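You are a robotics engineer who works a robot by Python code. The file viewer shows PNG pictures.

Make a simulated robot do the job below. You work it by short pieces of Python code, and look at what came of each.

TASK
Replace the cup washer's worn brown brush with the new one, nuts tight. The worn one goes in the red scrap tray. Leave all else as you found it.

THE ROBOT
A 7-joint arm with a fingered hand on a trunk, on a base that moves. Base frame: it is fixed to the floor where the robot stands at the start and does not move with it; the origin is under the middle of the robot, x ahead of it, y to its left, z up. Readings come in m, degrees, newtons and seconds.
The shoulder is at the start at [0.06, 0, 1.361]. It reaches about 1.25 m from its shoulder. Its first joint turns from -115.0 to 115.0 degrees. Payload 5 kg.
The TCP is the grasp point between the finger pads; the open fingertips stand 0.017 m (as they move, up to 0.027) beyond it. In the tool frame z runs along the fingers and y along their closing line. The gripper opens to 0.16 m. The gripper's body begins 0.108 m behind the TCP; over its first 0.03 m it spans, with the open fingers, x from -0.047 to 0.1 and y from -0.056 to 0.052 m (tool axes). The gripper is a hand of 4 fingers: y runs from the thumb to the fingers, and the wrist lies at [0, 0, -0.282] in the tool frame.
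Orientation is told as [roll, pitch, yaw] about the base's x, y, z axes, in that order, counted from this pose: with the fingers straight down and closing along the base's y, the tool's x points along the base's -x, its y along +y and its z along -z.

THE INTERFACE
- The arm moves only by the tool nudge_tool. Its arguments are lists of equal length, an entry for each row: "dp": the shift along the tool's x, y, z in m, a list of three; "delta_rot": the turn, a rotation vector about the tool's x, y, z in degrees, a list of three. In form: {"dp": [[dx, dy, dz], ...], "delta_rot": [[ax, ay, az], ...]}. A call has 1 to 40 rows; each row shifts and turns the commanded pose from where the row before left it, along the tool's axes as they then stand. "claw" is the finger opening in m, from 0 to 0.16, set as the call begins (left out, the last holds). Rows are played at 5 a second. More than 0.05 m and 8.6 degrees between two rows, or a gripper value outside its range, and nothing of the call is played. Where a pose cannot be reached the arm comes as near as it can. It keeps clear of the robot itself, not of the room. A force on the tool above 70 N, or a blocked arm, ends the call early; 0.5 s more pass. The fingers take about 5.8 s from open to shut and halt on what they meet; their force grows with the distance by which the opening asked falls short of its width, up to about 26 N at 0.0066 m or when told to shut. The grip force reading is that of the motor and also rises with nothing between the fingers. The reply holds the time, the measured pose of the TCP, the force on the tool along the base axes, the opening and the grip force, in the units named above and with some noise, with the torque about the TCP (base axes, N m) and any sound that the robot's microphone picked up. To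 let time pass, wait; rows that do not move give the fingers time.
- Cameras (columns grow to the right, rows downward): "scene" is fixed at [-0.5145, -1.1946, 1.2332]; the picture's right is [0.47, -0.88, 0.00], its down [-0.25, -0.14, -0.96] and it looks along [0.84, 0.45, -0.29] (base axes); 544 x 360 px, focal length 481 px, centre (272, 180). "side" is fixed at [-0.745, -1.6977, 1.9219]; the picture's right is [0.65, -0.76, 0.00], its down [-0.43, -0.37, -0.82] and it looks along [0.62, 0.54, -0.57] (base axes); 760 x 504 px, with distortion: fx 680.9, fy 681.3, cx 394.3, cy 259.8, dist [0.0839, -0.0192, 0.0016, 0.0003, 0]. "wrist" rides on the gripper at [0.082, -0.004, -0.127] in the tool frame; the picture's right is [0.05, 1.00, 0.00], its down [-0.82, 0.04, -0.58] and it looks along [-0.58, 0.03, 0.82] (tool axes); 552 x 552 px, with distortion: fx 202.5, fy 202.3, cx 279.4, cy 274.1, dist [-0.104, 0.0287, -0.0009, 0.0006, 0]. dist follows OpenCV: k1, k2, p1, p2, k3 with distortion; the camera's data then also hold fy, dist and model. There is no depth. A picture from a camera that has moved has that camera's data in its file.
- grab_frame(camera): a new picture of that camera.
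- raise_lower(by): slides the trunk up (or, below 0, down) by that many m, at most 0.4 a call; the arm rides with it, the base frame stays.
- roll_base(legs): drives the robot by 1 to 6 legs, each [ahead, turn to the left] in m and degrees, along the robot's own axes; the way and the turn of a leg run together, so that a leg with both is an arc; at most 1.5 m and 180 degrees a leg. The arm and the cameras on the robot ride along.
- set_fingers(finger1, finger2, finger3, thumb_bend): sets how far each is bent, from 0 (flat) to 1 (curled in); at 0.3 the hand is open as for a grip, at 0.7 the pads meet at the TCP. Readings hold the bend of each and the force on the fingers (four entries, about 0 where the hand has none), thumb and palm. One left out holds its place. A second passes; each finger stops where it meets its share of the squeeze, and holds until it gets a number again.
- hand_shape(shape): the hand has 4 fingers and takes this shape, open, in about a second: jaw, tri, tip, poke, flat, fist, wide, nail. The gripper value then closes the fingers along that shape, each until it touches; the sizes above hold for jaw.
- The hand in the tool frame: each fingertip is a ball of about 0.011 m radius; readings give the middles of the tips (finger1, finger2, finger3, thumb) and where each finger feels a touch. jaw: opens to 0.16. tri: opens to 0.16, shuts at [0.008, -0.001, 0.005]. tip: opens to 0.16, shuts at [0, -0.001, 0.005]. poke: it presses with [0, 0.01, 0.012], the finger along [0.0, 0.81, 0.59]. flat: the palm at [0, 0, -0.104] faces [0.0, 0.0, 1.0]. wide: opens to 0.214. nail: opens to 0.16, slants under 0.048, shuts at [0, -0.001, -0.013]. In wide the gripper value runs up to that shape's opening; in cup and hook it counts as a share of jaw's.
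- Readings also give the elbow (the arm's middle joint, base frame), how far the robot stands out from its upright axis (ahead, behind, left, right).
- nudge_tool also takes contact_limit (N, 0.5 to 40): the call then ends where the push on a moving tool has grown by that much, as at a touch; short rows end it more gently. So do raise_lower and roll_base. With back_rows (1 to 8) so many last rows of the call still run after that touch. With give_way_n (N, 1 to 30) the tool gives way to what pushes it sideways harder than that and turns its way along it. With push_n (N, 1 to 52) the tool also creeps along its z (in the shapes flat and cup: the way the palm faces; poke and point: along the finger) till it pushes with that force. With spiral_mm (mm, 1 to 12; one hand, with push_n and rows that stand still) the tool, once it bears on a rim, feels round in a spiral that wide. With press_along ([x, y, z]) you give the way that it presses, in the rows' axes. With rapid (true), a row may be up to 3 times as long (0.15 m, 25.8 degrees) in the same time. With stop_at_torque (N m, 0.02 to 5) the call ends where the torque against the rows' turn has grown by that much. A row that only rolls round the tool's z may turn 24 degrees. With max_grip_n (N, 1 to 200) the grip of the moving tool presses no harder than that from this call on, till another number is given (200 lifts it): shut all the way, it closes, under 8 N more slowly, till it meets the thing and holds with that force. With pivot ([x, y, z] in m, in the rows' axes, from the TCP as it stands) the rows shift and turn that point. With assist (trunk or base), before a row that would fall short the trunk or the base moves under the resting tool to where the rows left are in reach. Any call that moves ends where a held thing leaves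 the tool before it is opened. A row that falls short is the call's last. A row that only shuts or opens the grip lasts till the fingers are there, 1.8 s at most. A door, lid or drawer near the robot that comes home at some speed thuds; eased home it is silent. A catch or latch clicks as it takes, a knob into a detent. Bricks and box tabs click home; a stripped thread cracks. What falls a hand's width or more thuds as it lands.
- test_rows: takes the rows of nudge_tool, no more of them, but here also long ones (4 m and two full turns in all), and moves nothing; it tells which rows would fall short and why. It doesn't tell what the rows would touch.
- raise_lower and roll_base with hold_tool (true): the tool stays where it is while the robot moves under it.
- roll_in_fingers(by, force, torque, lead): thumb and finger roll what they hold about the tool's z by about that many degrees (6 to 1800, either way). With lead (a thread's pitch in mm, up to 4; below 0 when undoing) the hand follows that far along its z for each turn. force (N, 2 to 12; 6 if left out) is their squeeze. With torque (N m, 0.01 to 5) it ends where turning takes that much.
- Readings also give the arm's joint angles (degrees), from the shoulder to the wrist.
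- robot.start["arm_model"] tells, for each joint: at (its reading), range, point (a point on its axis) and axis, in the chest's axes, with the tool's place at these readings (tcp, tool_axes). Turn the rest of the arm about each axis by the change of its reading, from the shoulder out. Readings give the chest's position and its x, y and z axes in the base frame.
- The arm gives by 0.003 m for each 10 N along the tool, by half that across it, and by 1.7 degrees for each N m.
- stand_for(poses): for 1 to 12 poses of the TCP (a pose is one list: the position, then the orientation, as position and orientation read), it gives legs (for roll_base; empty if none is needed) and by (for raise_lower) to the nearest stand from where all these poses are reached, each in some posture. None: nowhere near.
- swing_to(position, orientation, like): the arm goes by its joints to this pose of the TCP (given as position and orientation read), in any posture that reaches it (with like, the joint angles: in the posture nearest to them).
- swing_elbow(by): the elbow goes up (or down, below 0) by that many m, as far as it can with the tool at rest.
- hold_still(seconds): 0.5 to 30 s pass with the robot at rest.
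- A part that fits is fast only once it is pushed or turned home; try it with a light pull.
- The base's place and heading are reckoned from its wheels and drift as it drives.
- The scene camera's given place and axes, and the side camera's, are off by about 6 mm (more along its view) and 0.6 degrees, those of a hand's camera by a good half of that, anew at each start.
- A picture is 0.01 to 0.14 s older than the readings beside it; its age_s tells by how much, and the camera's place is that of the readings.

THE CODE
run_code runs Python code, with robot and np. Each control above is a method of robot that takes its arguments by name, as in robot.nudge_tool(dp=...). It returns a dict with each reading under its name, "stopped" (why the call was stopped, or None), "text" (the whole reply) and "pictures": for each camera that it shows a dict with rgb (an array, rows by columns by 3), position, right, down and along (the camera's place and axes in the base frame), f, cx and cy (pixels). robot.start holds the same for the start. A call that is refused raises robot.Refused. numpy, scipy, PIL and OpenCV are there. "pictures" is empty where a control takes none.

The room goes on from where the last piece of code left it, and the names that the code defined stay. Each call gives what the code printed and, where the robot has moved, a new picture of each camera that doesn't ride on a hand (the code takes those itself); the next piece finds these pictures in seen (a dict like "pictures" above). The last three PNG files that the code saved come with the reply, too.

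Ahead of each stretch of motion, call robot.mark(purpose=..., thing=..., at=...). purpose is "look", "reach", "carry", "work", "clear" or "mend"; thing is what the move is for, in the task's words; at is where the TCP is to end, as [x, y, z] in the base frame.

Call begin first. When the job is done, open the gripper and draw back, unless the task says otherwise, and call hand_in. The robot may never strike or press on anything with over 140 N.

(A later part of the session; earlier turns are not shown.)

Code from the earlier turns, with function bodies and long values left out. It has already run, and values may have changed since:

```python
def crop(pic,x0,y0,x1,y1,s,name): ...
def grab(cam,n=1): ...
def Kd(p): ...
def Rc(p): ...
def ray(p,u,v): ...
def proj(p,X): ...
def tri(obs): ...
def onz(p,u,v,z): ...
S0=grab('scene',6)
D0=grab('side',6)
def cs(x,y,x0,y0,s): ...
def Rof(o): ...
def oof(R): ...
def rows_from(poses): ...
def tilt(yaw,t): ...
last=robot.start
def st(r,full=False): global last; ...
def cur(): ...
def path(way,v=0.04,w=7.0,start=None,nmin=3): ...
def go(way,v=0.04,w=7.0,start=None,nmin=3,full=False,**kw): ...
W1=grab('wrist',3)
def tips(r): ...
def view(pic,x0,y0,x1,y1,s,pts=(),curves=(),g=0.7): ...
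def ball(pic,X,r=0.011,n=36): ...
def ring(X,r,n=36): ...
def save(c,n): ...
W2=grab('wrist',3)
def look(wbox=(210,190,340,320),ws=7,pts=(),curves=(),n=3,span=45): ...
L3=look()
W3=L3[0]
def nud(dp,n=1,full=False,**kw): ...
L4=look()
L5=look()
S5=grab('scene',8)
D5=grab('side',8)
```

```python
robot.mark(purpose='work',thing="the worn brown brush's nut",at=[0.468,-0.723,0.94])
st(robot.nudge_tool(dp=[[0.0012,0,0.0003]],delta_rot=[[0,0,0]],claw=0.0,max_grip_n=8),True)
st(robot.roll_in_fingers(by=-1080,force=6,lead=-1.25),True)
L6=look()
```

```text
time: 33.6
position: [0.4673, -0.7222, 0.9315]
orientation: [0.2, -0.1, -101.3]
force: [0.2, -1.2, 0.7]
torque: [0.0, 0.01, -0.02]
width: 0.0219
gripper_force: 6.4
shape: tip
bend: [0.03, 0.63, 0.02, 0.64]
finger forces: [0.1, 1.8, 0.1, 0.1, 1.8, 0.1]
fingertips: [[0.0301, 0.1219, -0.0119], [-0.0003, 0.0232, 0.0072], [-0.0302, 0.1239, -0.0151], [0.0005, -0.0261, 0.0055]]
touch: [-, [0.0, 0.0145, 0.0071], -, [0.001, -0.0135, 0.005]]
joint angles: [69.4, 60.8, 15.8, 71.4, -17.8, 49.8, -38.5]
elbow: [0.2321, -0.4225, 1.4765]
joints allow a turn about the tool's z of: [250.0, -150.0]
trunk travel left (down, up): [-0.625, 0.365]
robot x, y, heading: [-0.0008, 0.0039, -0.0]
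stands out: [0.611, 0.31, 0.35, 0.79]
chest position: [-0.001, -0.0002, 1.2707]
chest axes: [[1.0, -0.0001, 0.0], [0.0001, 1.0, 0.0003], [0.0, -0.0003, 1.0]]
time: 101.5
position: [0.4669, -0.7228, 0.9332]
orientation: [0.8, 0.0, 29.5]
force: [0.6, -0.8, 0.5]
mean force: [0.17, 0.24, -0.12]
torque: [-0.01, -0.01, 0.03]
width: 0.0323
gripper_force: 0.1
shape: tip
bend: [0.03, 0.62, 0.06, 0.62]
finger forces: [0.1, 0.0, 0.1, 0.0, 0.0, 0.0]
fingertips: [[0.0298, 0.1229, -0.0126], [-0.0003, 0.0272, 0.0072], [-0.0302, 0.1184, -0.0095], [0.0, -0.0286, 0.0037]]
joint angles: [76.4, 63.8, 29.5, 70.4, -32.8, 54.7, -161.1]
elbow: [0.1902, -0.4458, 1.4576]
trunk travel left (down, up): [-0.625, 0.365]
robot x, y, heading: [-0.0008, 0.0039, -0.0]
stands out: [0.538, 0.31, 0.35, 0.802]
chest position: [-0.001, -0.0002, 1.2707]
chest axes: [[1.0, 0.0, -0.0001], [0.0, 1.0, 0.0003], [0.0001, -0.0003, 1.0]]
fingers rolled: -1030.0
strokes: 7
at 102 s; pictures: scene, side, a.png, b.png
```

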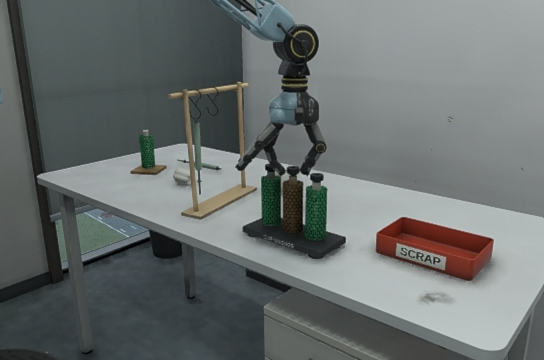

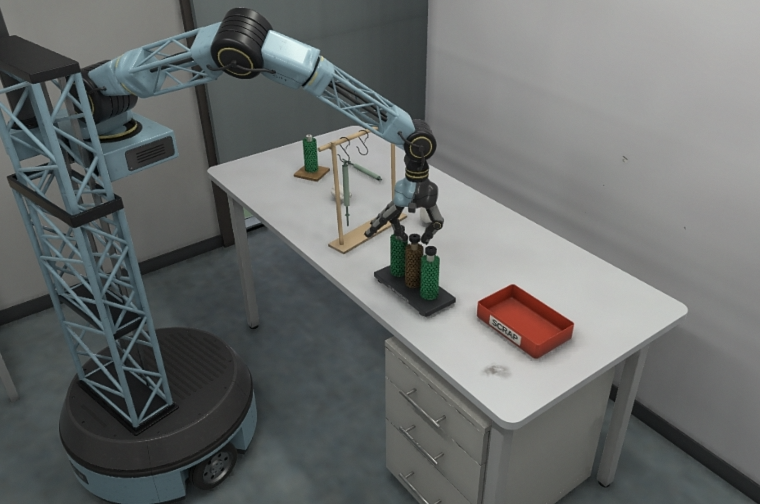

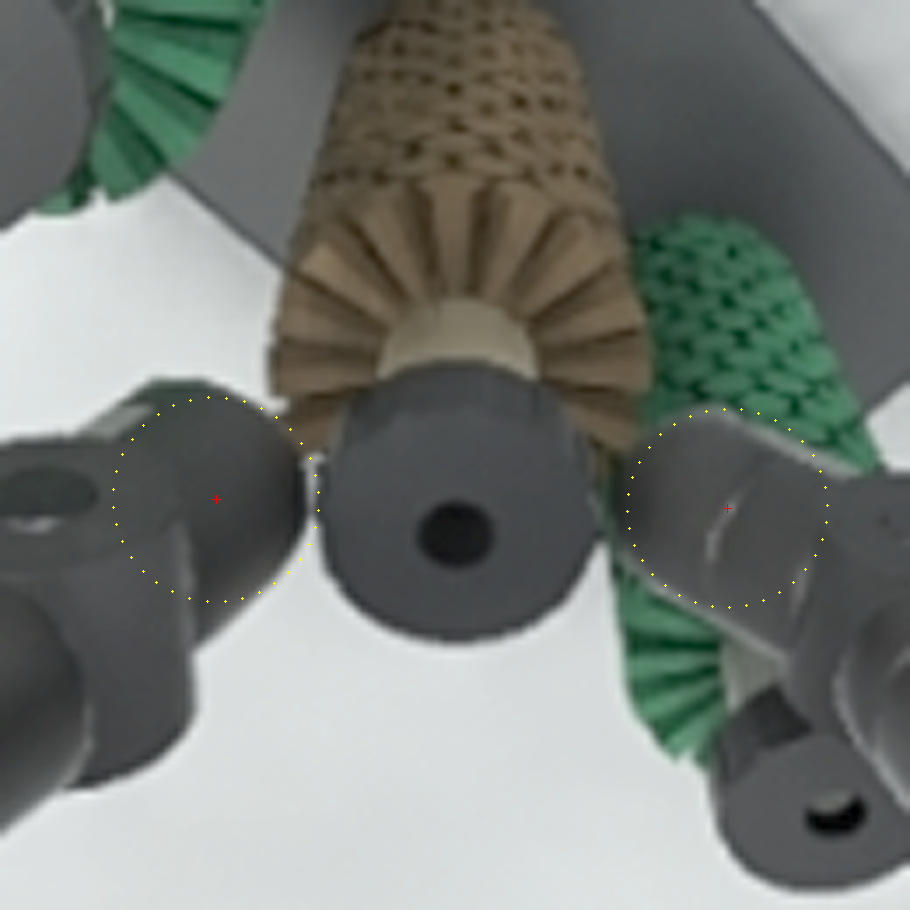

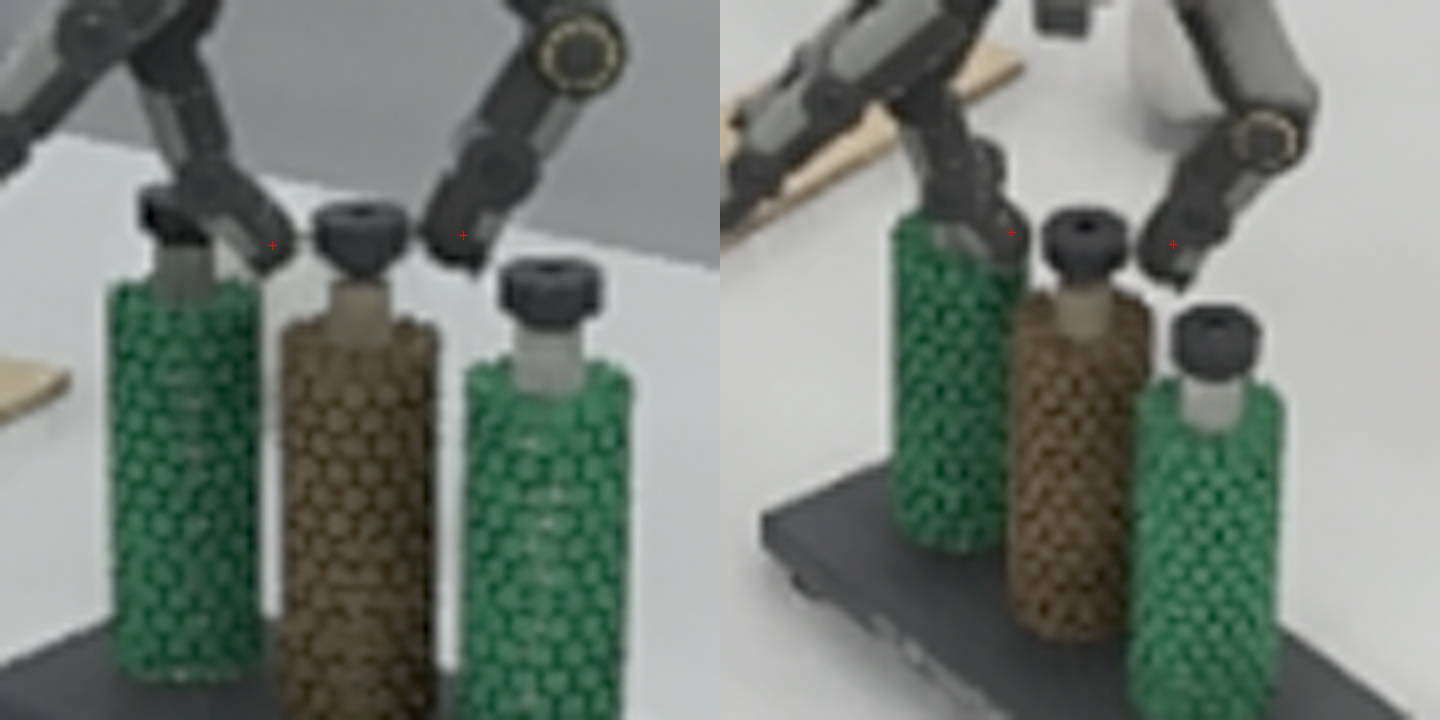

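```python
robot.mark(purpose='work',thing="the worn brown brush's nut",at=[0.4675,-0.723,0.942])
st(robot.roll_in_fingers(by=-1440,force=6,lead=-1.25),True)
L7=look()
```

```text
time: 116.6
position: [0.4689, -0.7221, 0.938]
orientation: [0.9, 0.2, 29.9]
force: [0.5, -0.2, 0.4]
torque: [0.01, -0.02, 0.01]
width: 0.0254
gripper_force: 5.3
shape: tip
bend: [0.24, 0.64, 0.15, 0.63]
finger forces: [0.1, 5.5, 0.1, 0.0, 5.4, 0.0]
fingertips: [[0.0305, 0.0993, 0.0028], [0.0, 0.0219, 0.0055], [-0.03, 0.1076, -0.0009], [0.0002, -0.0247, 0.0035]]
touch: [-, [0.0013, 0.0141, 0.0064], -, [-0.0012, -0.0148, 0.0044]]
joint angles: [76.0, 63.3, 28.8, 70.2, -31.8, 55.1, -162.1]
elbow: [0.1942, -0.4423, 1.4606]
trunk travel left (down, up): [-0.626, 0.364]
robot x, y, heading: [-0.0008, 0.0039, -0.0]
stands out: [0.538, 0.31, 0.35, 0.8]
chest position: [-0.001, -0.0002, 1.2707]
chest axes: [[1.0, 0.0, -0.0001], [0.0, 1.0, 0.0003], [0.0001, -0.0003, 1.0]]
fingers rolled: -180.0
strokes: 2
stopped: it has come off its thread and is still held
at 117 s; pictures: scene, side, a.png, b.png
```

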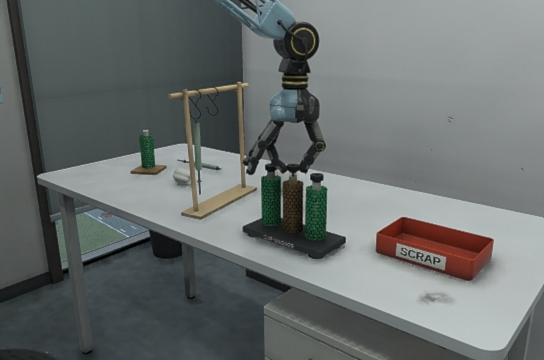

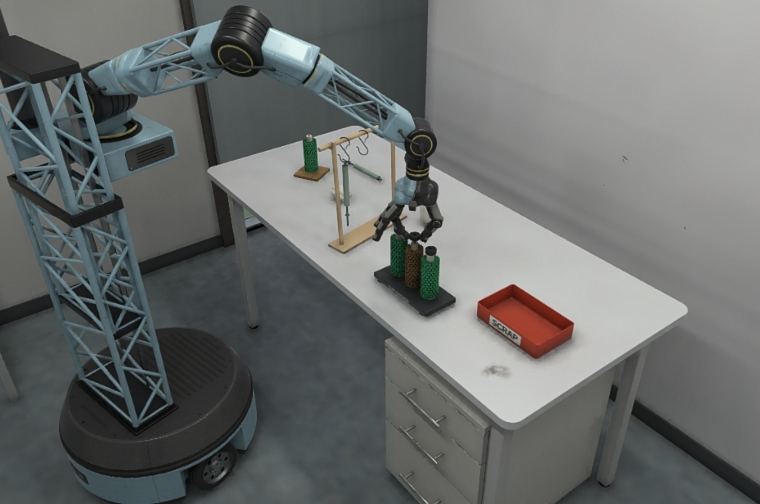

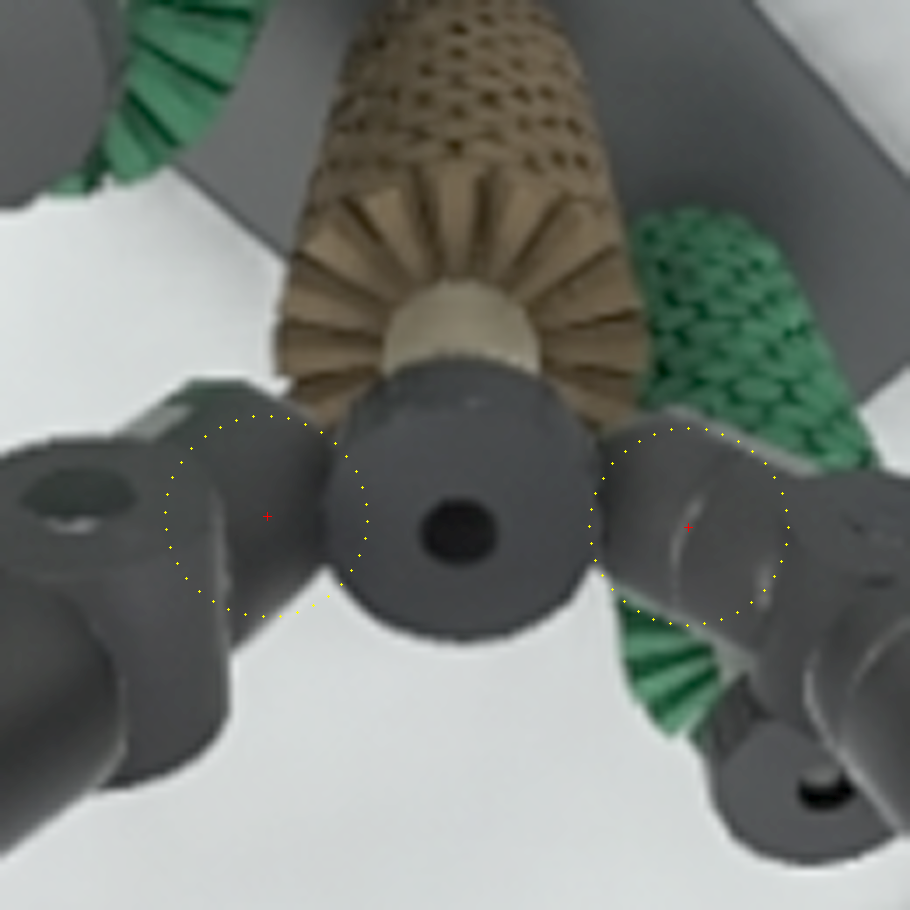

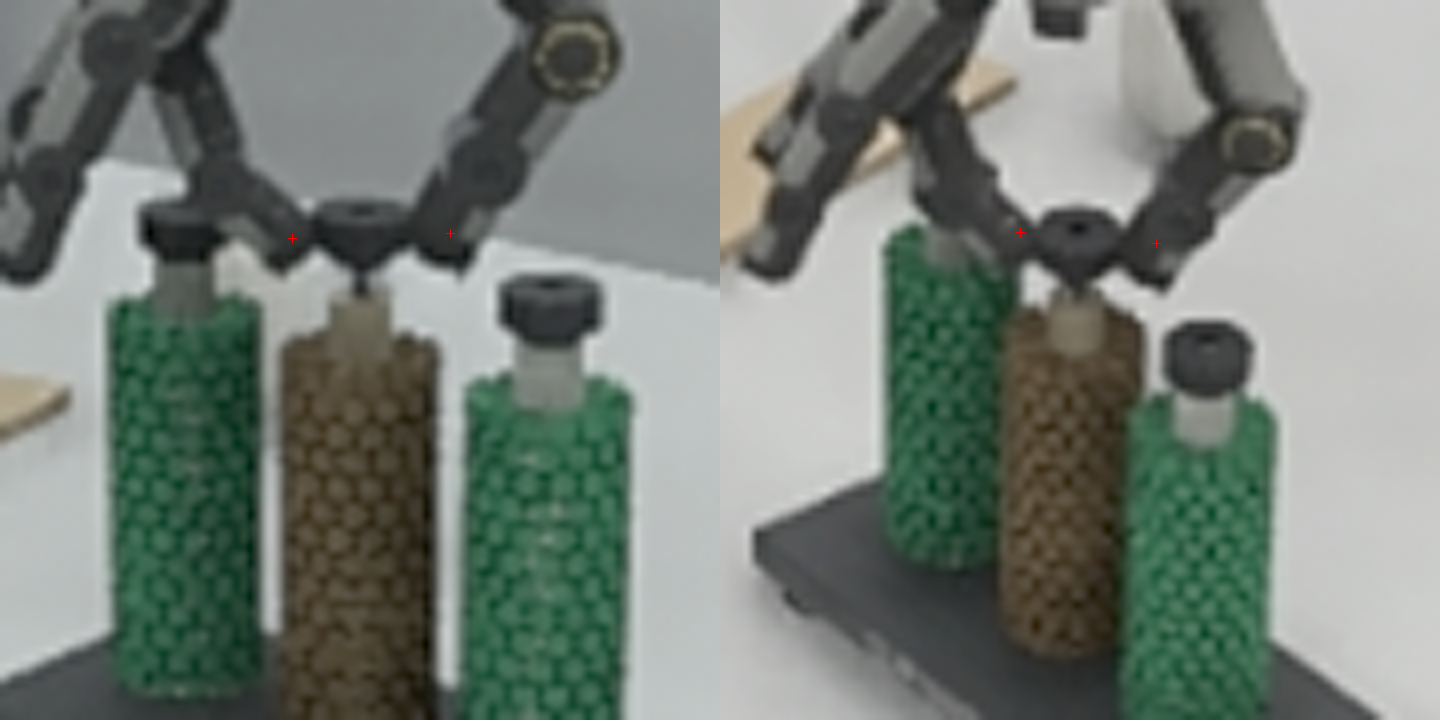

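```python
YB=-101.4;RB=Rof([0,0,YB])
PARK=np.array([0.61,-0.63,0.769])
robot.mark(purpose='carry',thing="the nut",at=PARK.tolist())
p,R=np.array([0.468,-0.7226,0.9378]),Rof([0.85,0.1,29.8])
a=[(p+[0,0,dz],R) for dz in (0,0.003,0.008,0.015,0.024)]
b=path([([0.475,-0.718,0.985],Rof([0.5,0,22])),([0.55,-0.668,0.985],Rof([0,0,-40])),([0.603,-0.634,0.92],Rof([0,0,-88])),([0.61,-0.63,0.84],RB),([0.61,-0.63,0.787],RB)],v=0.028,w=8,start=a[-1])
rows=rows_from(a+b[1:]);print(len(rows['dp']),robot.test_rows(**rows)['text'])
st(robot.nudge_tool(**rows),True)
L8=look()
save(np.hstack([view(L8[1],278,160,308,190,16),view(L8[2],400,228,430,258,16)]),'c.png')
```

```text
27 every row is in reach
fingertips at the last pose, as now bent (base frame): [[0.714, -0.619, 0.784], [0.632, -0.633, 0.781], [0.711, -0.679, 0.788], [0.586, -0.624, 0.783]]
time: 122.5
position: [0.6118, -0.6286, 0.7882]
orientation: [-0.2, 0.0, -101.1]
force: [1.0, 0.1, 0.3]
torque: [0.01, 0.01, -0.02]
width: 0.0243
gripper_force: 8.3
shape: tip
bend: [0.27, 0.64, 0.15, 0.64]
finger forces: [0.1, 7.1, 0.1, 0.0, 7.2, 0.0]
fingertips: [[0.0298, 0.0958, 0.0044], [-0.0005, 0.0228, 0.0057], [-0.03, 0.1076, -0.0009], [0.0002, -0.0247, 0.0035]]
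touch: [-, [0.0014, 0.0139, 0.006], -, [-0.0017, -0.0144, 0.0047]]
joint angles: [48.8, 72.8, 0.1, 64.1, -0.2, 43.1, -37.5]
elbow: [0.3831, -0.367, 1.3768]
joints allow a turn about the tool's z of: [240.0, -160.0]
trunk travel left (down, up): [-0.626, 0.364]
robot x, y, heading: [-0.0008, 0.0039, -0.0]
stands out: [0.727, 0.31, 0.35, 0.698]
chest position: [-0.0009, -0.0001, 1.2707]
chest axes: [[1.0, 0.0, -0.0002], [0.0, 1.0, 0.0002], [0.0002, -0.0002, 1.0]]
at 122 s; pictures: scene, side, a.png, b.png, c.png
```

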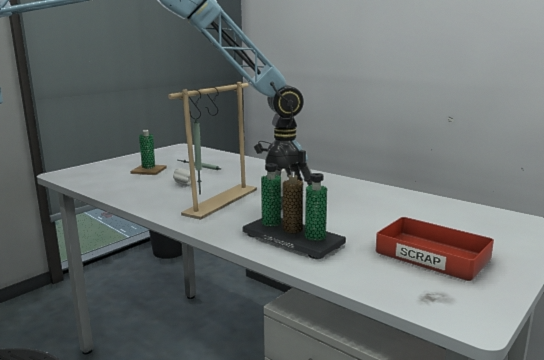

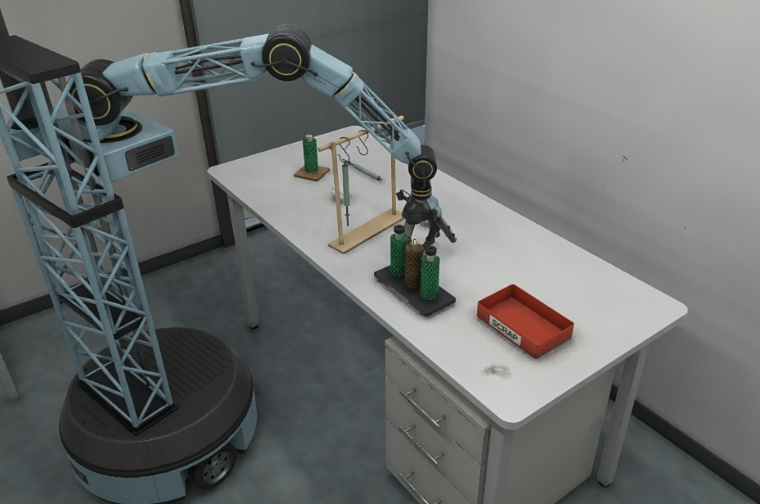

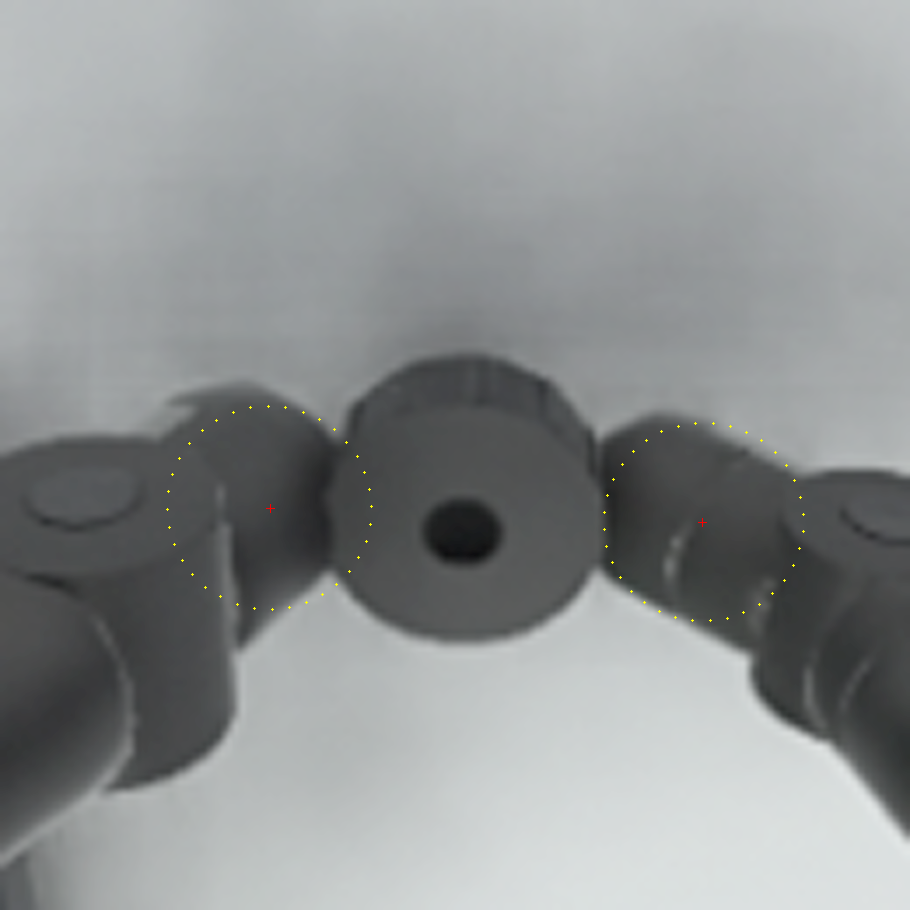

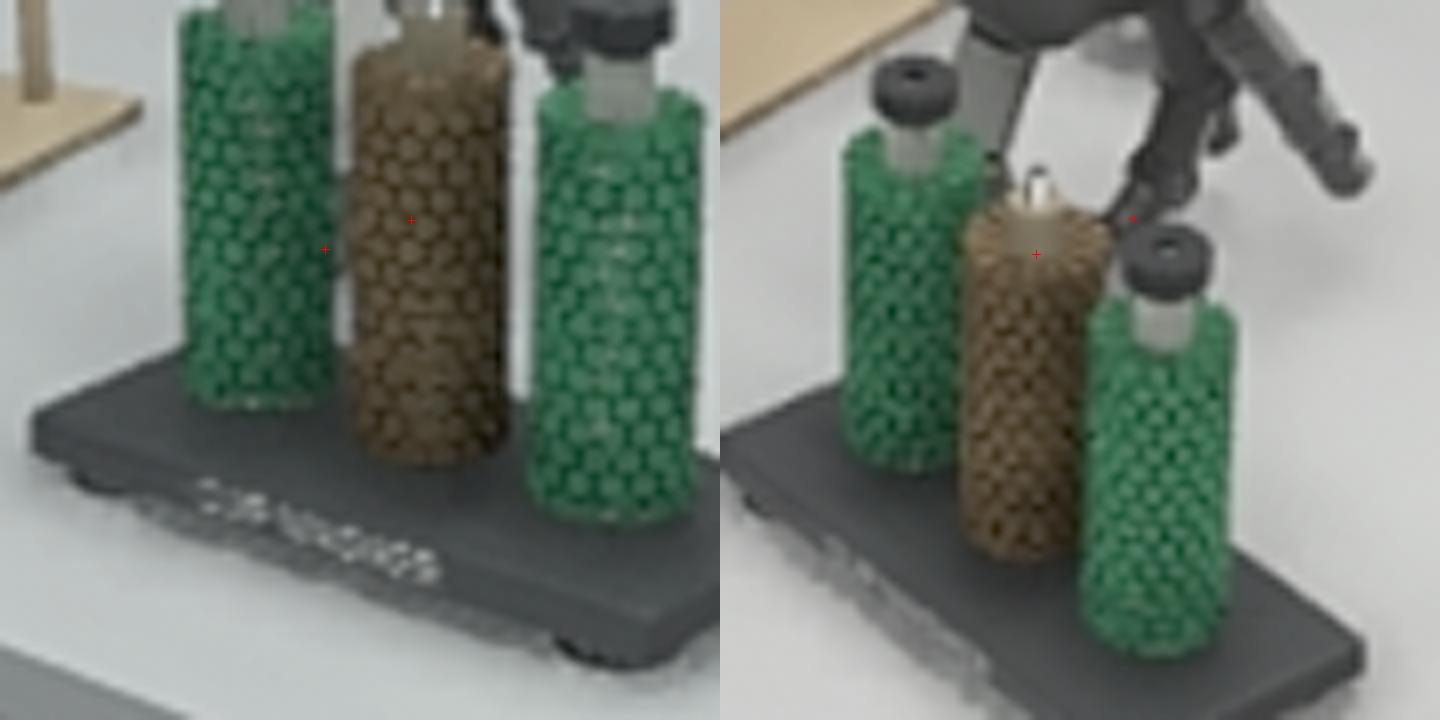

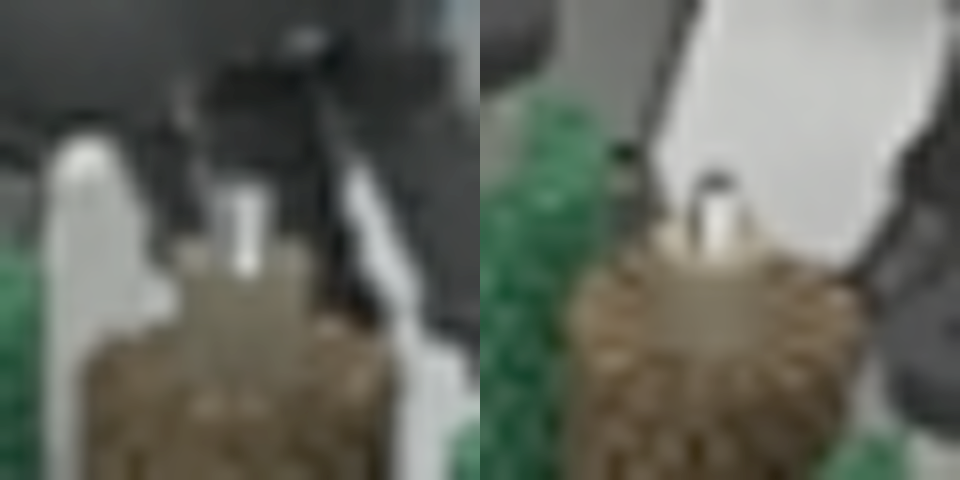

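```python
r=st(robot.nudge_tool(dp=[[0,0,0.004]]*2+[[0,0,0.002]]*12,delta_rot=[[0,0,0]]*14,contact_limit=2.5),True)
L9=look()
```

```text
time: 124.9
position: [0.6119, -0.6295, 0.7681]
orientation: [-0.2, 0.0, -101.1]
force: [0.5, 0.1, 1.4]
torque: [-0.01, 0.02, -0.01]
width: 0.0243
gripper_force: 8.1
shape: tip
bend: [0.27, 0.64, 0.15, 0.64]
finger forces: [0.0, 7.3, 0.0, 0.0, 8.2, 0.0]
fingertips: [[0.0298, 0.0958, 0.0044], [-0.0005, 0.0228, 0.0057], [-0.03, 0.1076, -0.0009], [0.0002, -0.0247, 0.0035]]
touch: [-, [0.0002, 0.0142, 0.0061], -, [-0.0013, -0.0166, 0.0062]]
joint angles: [48.8, 74.6, 0.1, 63.0, -0.2, 42.5, -37.5]
elbow: [0.3861, -0.3679, 1.3628]
joints allow a turn about the tool's z of: [240.0, -160.0]
trunk travel left (down, up): [-0.626, 0.364]
robot x, y, heading: [-0.0008, 0.0039, -0.0]
stands out: [0.727, 0.31, 0.35, 0.698]
chest position: [-0.001, -0.0001, 1.2707]
chest axes: [[1.0, 0.0, -0.0001], [0.0, 1.0, 0.0002], [0.0001, -0.0002, 1.0]]
stopped in row 10: the force on the tool changed by as much as was asked; the commanded pose now lies on the row's line, as far along as the tool got
at 125 s; pictures: scene, side, a.png, b.png
```

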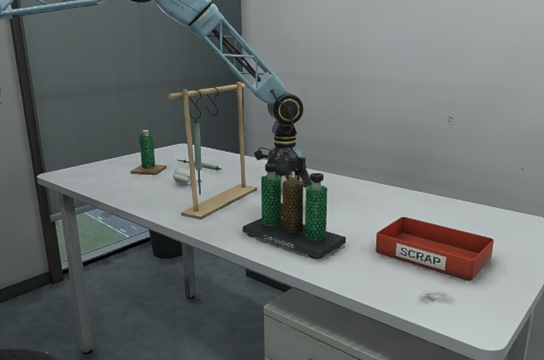

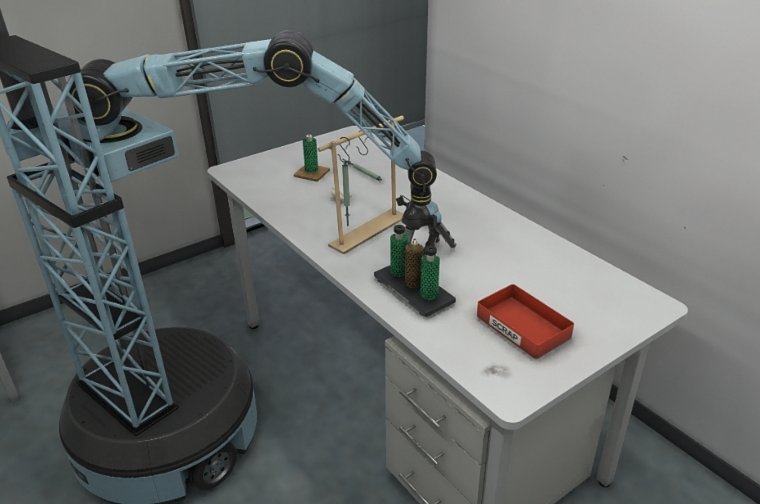

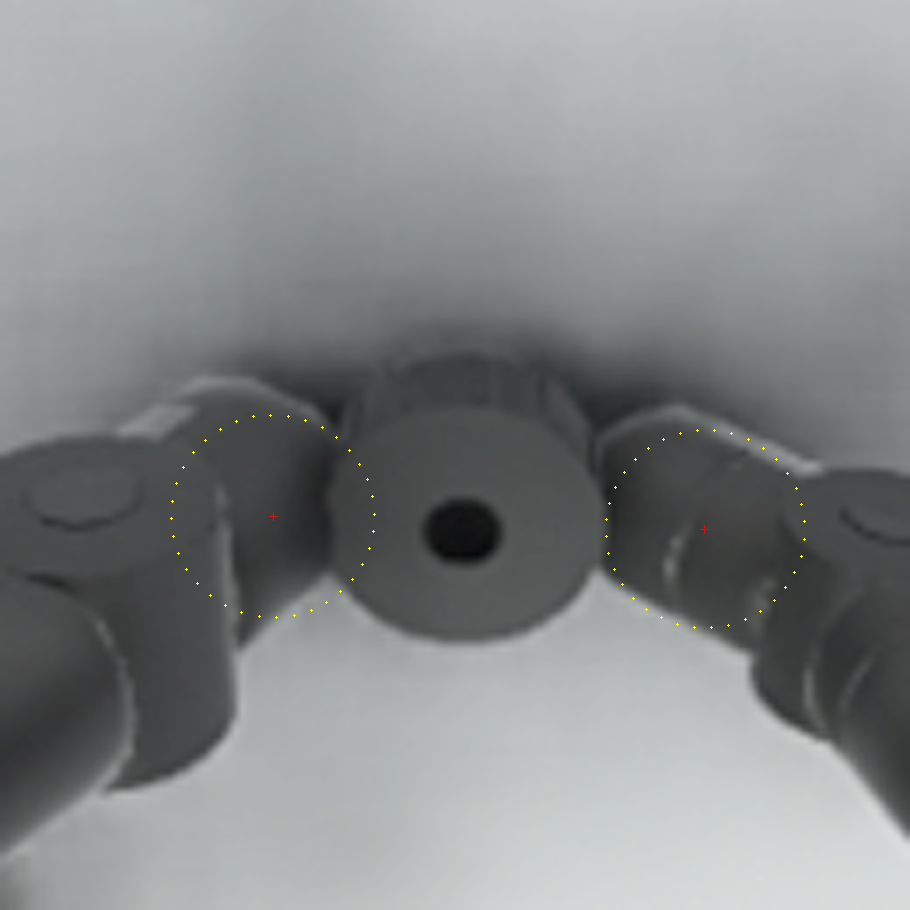

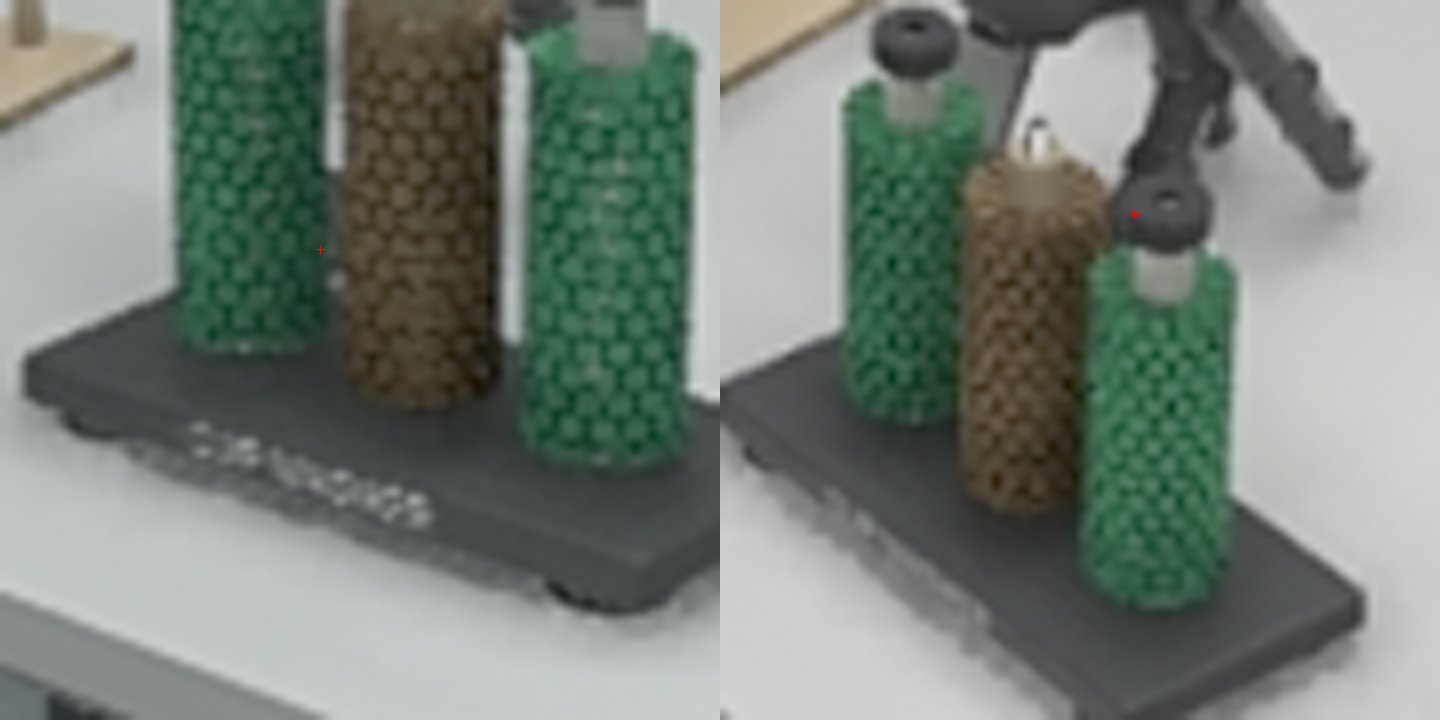

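```python
PARK=np.array([0.6118,-0.6292,0.768]);RP=Rof([-0.2,0,-101.1])
robot.mark(purpose='clear',thing="the nut",at=[0.612,-0.629,0.80])
st(robot.nudge_tool(dp=[[0,0,0]],delta_rot=[[0,0,0]],claw=0.04))
L10=look();import shutil;shutil.copy('a.png','c.png')
SP=np.array([0.4685,-0.7229,0.925])
def tcp_for(axis,R,z): 
    q=np.array(axis,float)+0.0009*R[:,1];q[2]=z;return q
G=tcp_for(SP,RB,0.9155)
robot.mark(purpose='reach',thing="the worn brown brush",at=G.tolist())
go([(PARK+[0,0,0.07],RB),([0.595,-0.64,0.93],RB),([0.535,-0.69,0.985],RB),([0.478,-0.72,0.975],RB),(G+[0,0,0.03],RB)],v=0.032,start=(PARK,RP),full=True)
L11=look()
```

```text
{'time': 126.6, 'position': [0.6119, -0.6295, 0.7677], 'orientation': [-0.2, 0.0, -101.1], 'force': [-0.3, -0.8, 0.5], 'torque': [-0.01, 0.01, 0.01], 'width': 0.0356, 'gripper_force': 0.0, 'stopped': None} {'mean force': [-0.01, -0.08, 0.77], "joints allow a turn about the tool's z of": [240.0, -160.0]}
time: 130.3
position: [0.4689, -0.7231, 0.9458]
orientation: [0.1, 0.1, -101.5]
force: [-0.2, 0.9, -0.8]
torque: [0.01, 0.01, 0.0]
width: 0.0399
gripper_force: 0.1
shape: tip
bend: [0.08, 0.6, 0.01, 0.6]
finger forces: [0.0, 0.0, 0.0, 0.0, 0.1, 0.0]
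fingertips: [[0.0296, 0.1163, -0.0072], [0.0005, 0.0307, 0.0067], [-0.03, 0.1255, -0.0155], [-0.0005, -0.0322, 0.0044]]
joint angles: [60.8, 58.9, 0.4, 71.2, -0.4, 49.9, -48.7]
elbow: [0.2791, -0.3938, 1.4904]
joints allow a turn about the tool's z of: [250.0, -150.0]
trunk travel left (down, up): [-0.626, 0.364]
robot x, y, heading: [-0.0008, 0.0039, -0.0]
stands out: [0.605, 0.31, 0.35, 0.791]
chest position: [-0.001, -0.0002, 1.2707]
chest axes: [[1.0, 0.0, -0.0001], [0.0, 1.0, 0.0003], [0.0001, -0.0003, 1.0]]
at 130 s; pictures: scene, side, c.png, a.png, b.png
```

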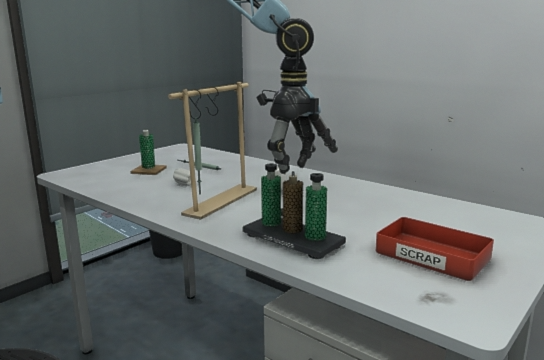

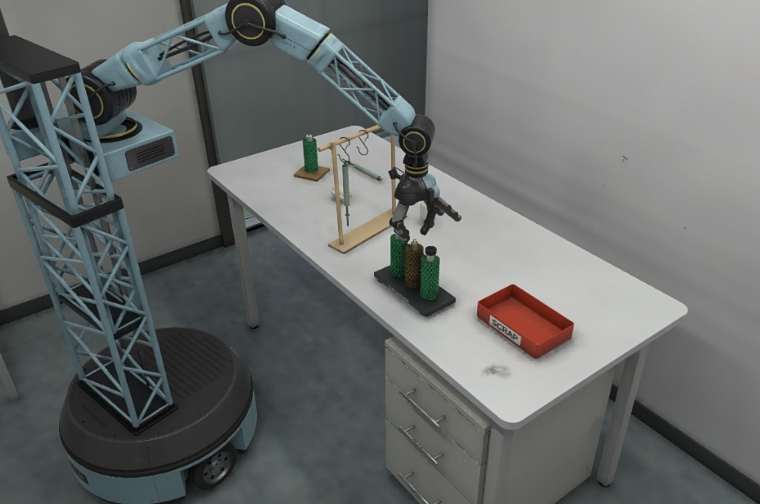

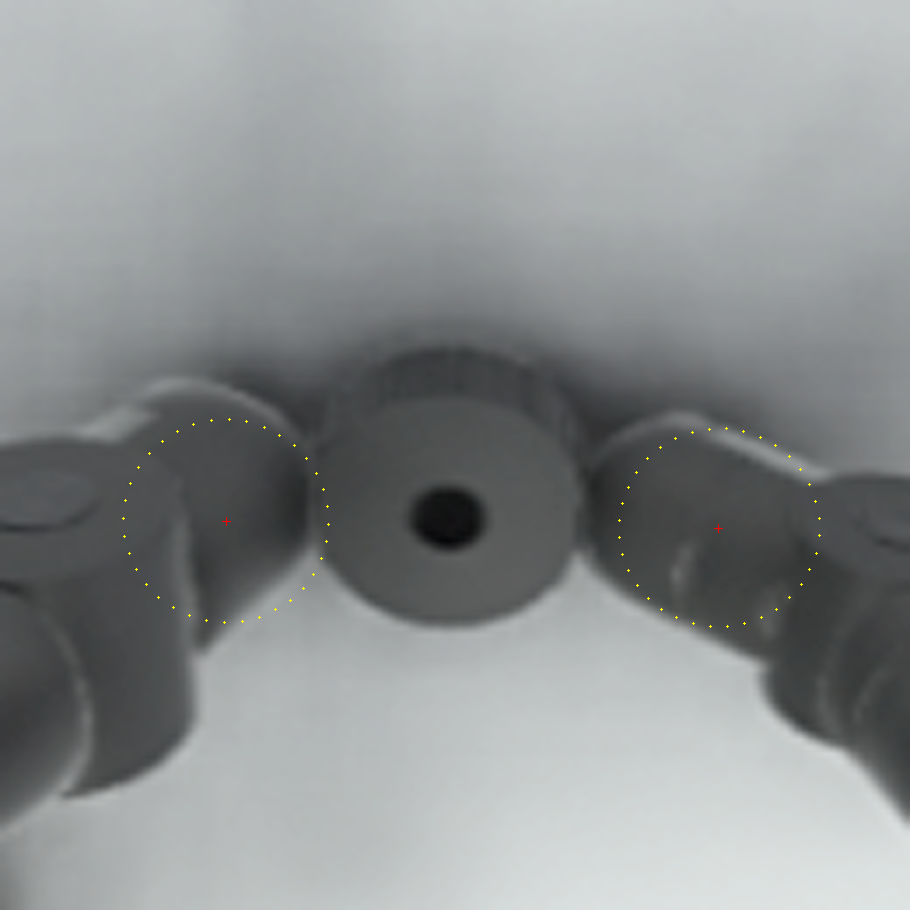

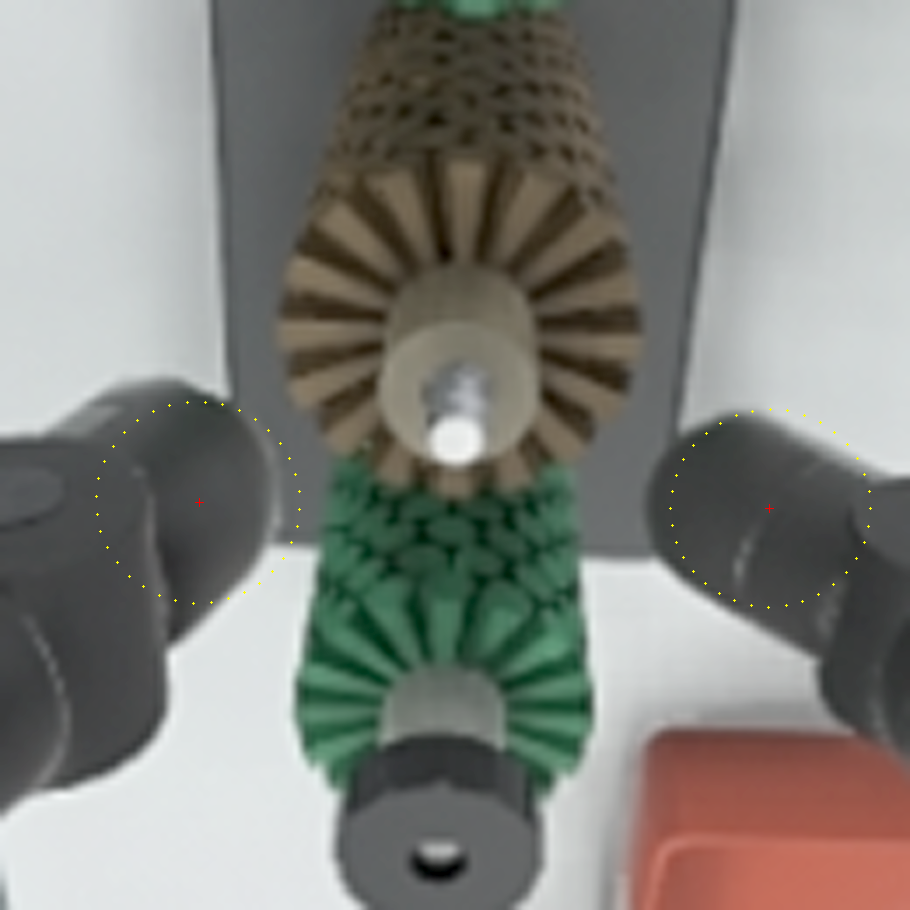

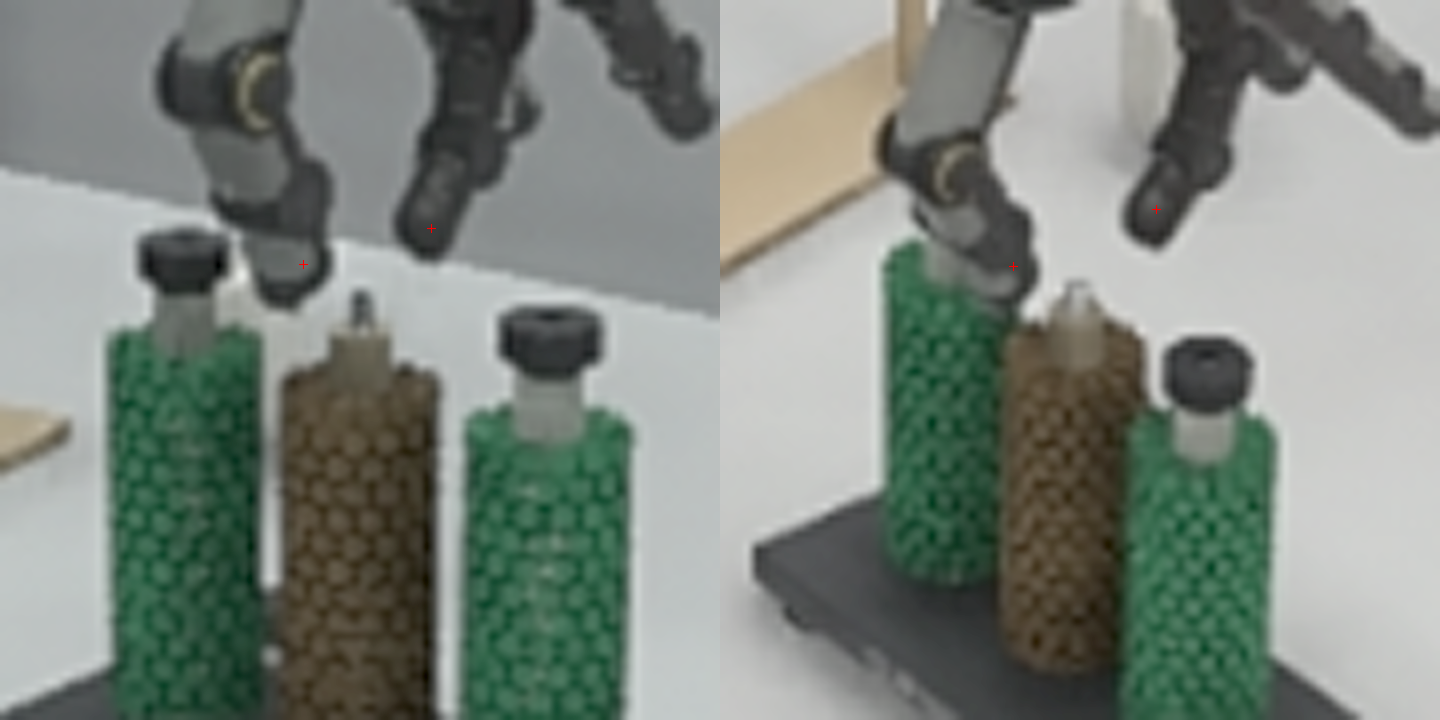

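```python
st(robot.nudge_tool(dp=[[0,0.0001,0.005]]*5+[[0,0,0.0028]]*2,delta_rot=[[0,0,0]]*7,contact_limit=3,claw=0.03),True)
L12=look();shutil.copy('a.png','c.png')
if not last['stopped']:
    st(robot.nudge_tool(dp=[[0,0,0]]*4,delta_rot=[[0,0,0]]*4,claw=0.0,max_grip_n=14),True)
    L13=look()
```

```text
time: 132.4
position: [0.4695, -0.7224, 0.9173]
orientation: [0.2, 0.0, -101.6]
force: [0.5, -0.3, 2.3]
torque: [-0.03, -0.07, -0.03]
width: 0.029
gripper_force: 0.1
shape: tip
bend: [0.03, 0.63, 0.02, 0.63]
finger forces: [0.0, 2.3, 0.0, 0.0, 0.1, 0.0]
fingertips: [[0.0306, 0.1231, -0.012], [0.0006, 0.0252, 0.0062], [-0.0303, 0.1224, -0.0126], [0.0006, -0.0278, 0.0034]]
touch: [-, [-0.0003, 0.0243, 0.0182], -, -]
joint angles: [60.8, 61.1, 0.5, 70.7, -0.4, 48.1, -48.8]
elbow: [0.2846, -0.3998, 1.4738]
joints allow a turn about the tool's z of: [250.0, -150.0]
trunk travel left (down, up): [-0.626, 0.364]
robot x, y, heading: [-0.0008, 0.0039, -0.0]
stands out: [0.611, 0.31, 0.35, 0.791]
chest position: [-0.0011, -0.0, 1.2707]
chest axes: [[1.0, 0.0, 0.0], [0.0, 1.0, 0.0001], [0.0, -0.0001, 1.0]]
stopped in row 7: the force on the tool changed by as much as was asked; the commanded pose now lies on the row's line, as far along as the tool got
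at 132 s; pictures: scene, side, a.png, b.png, c.png
```

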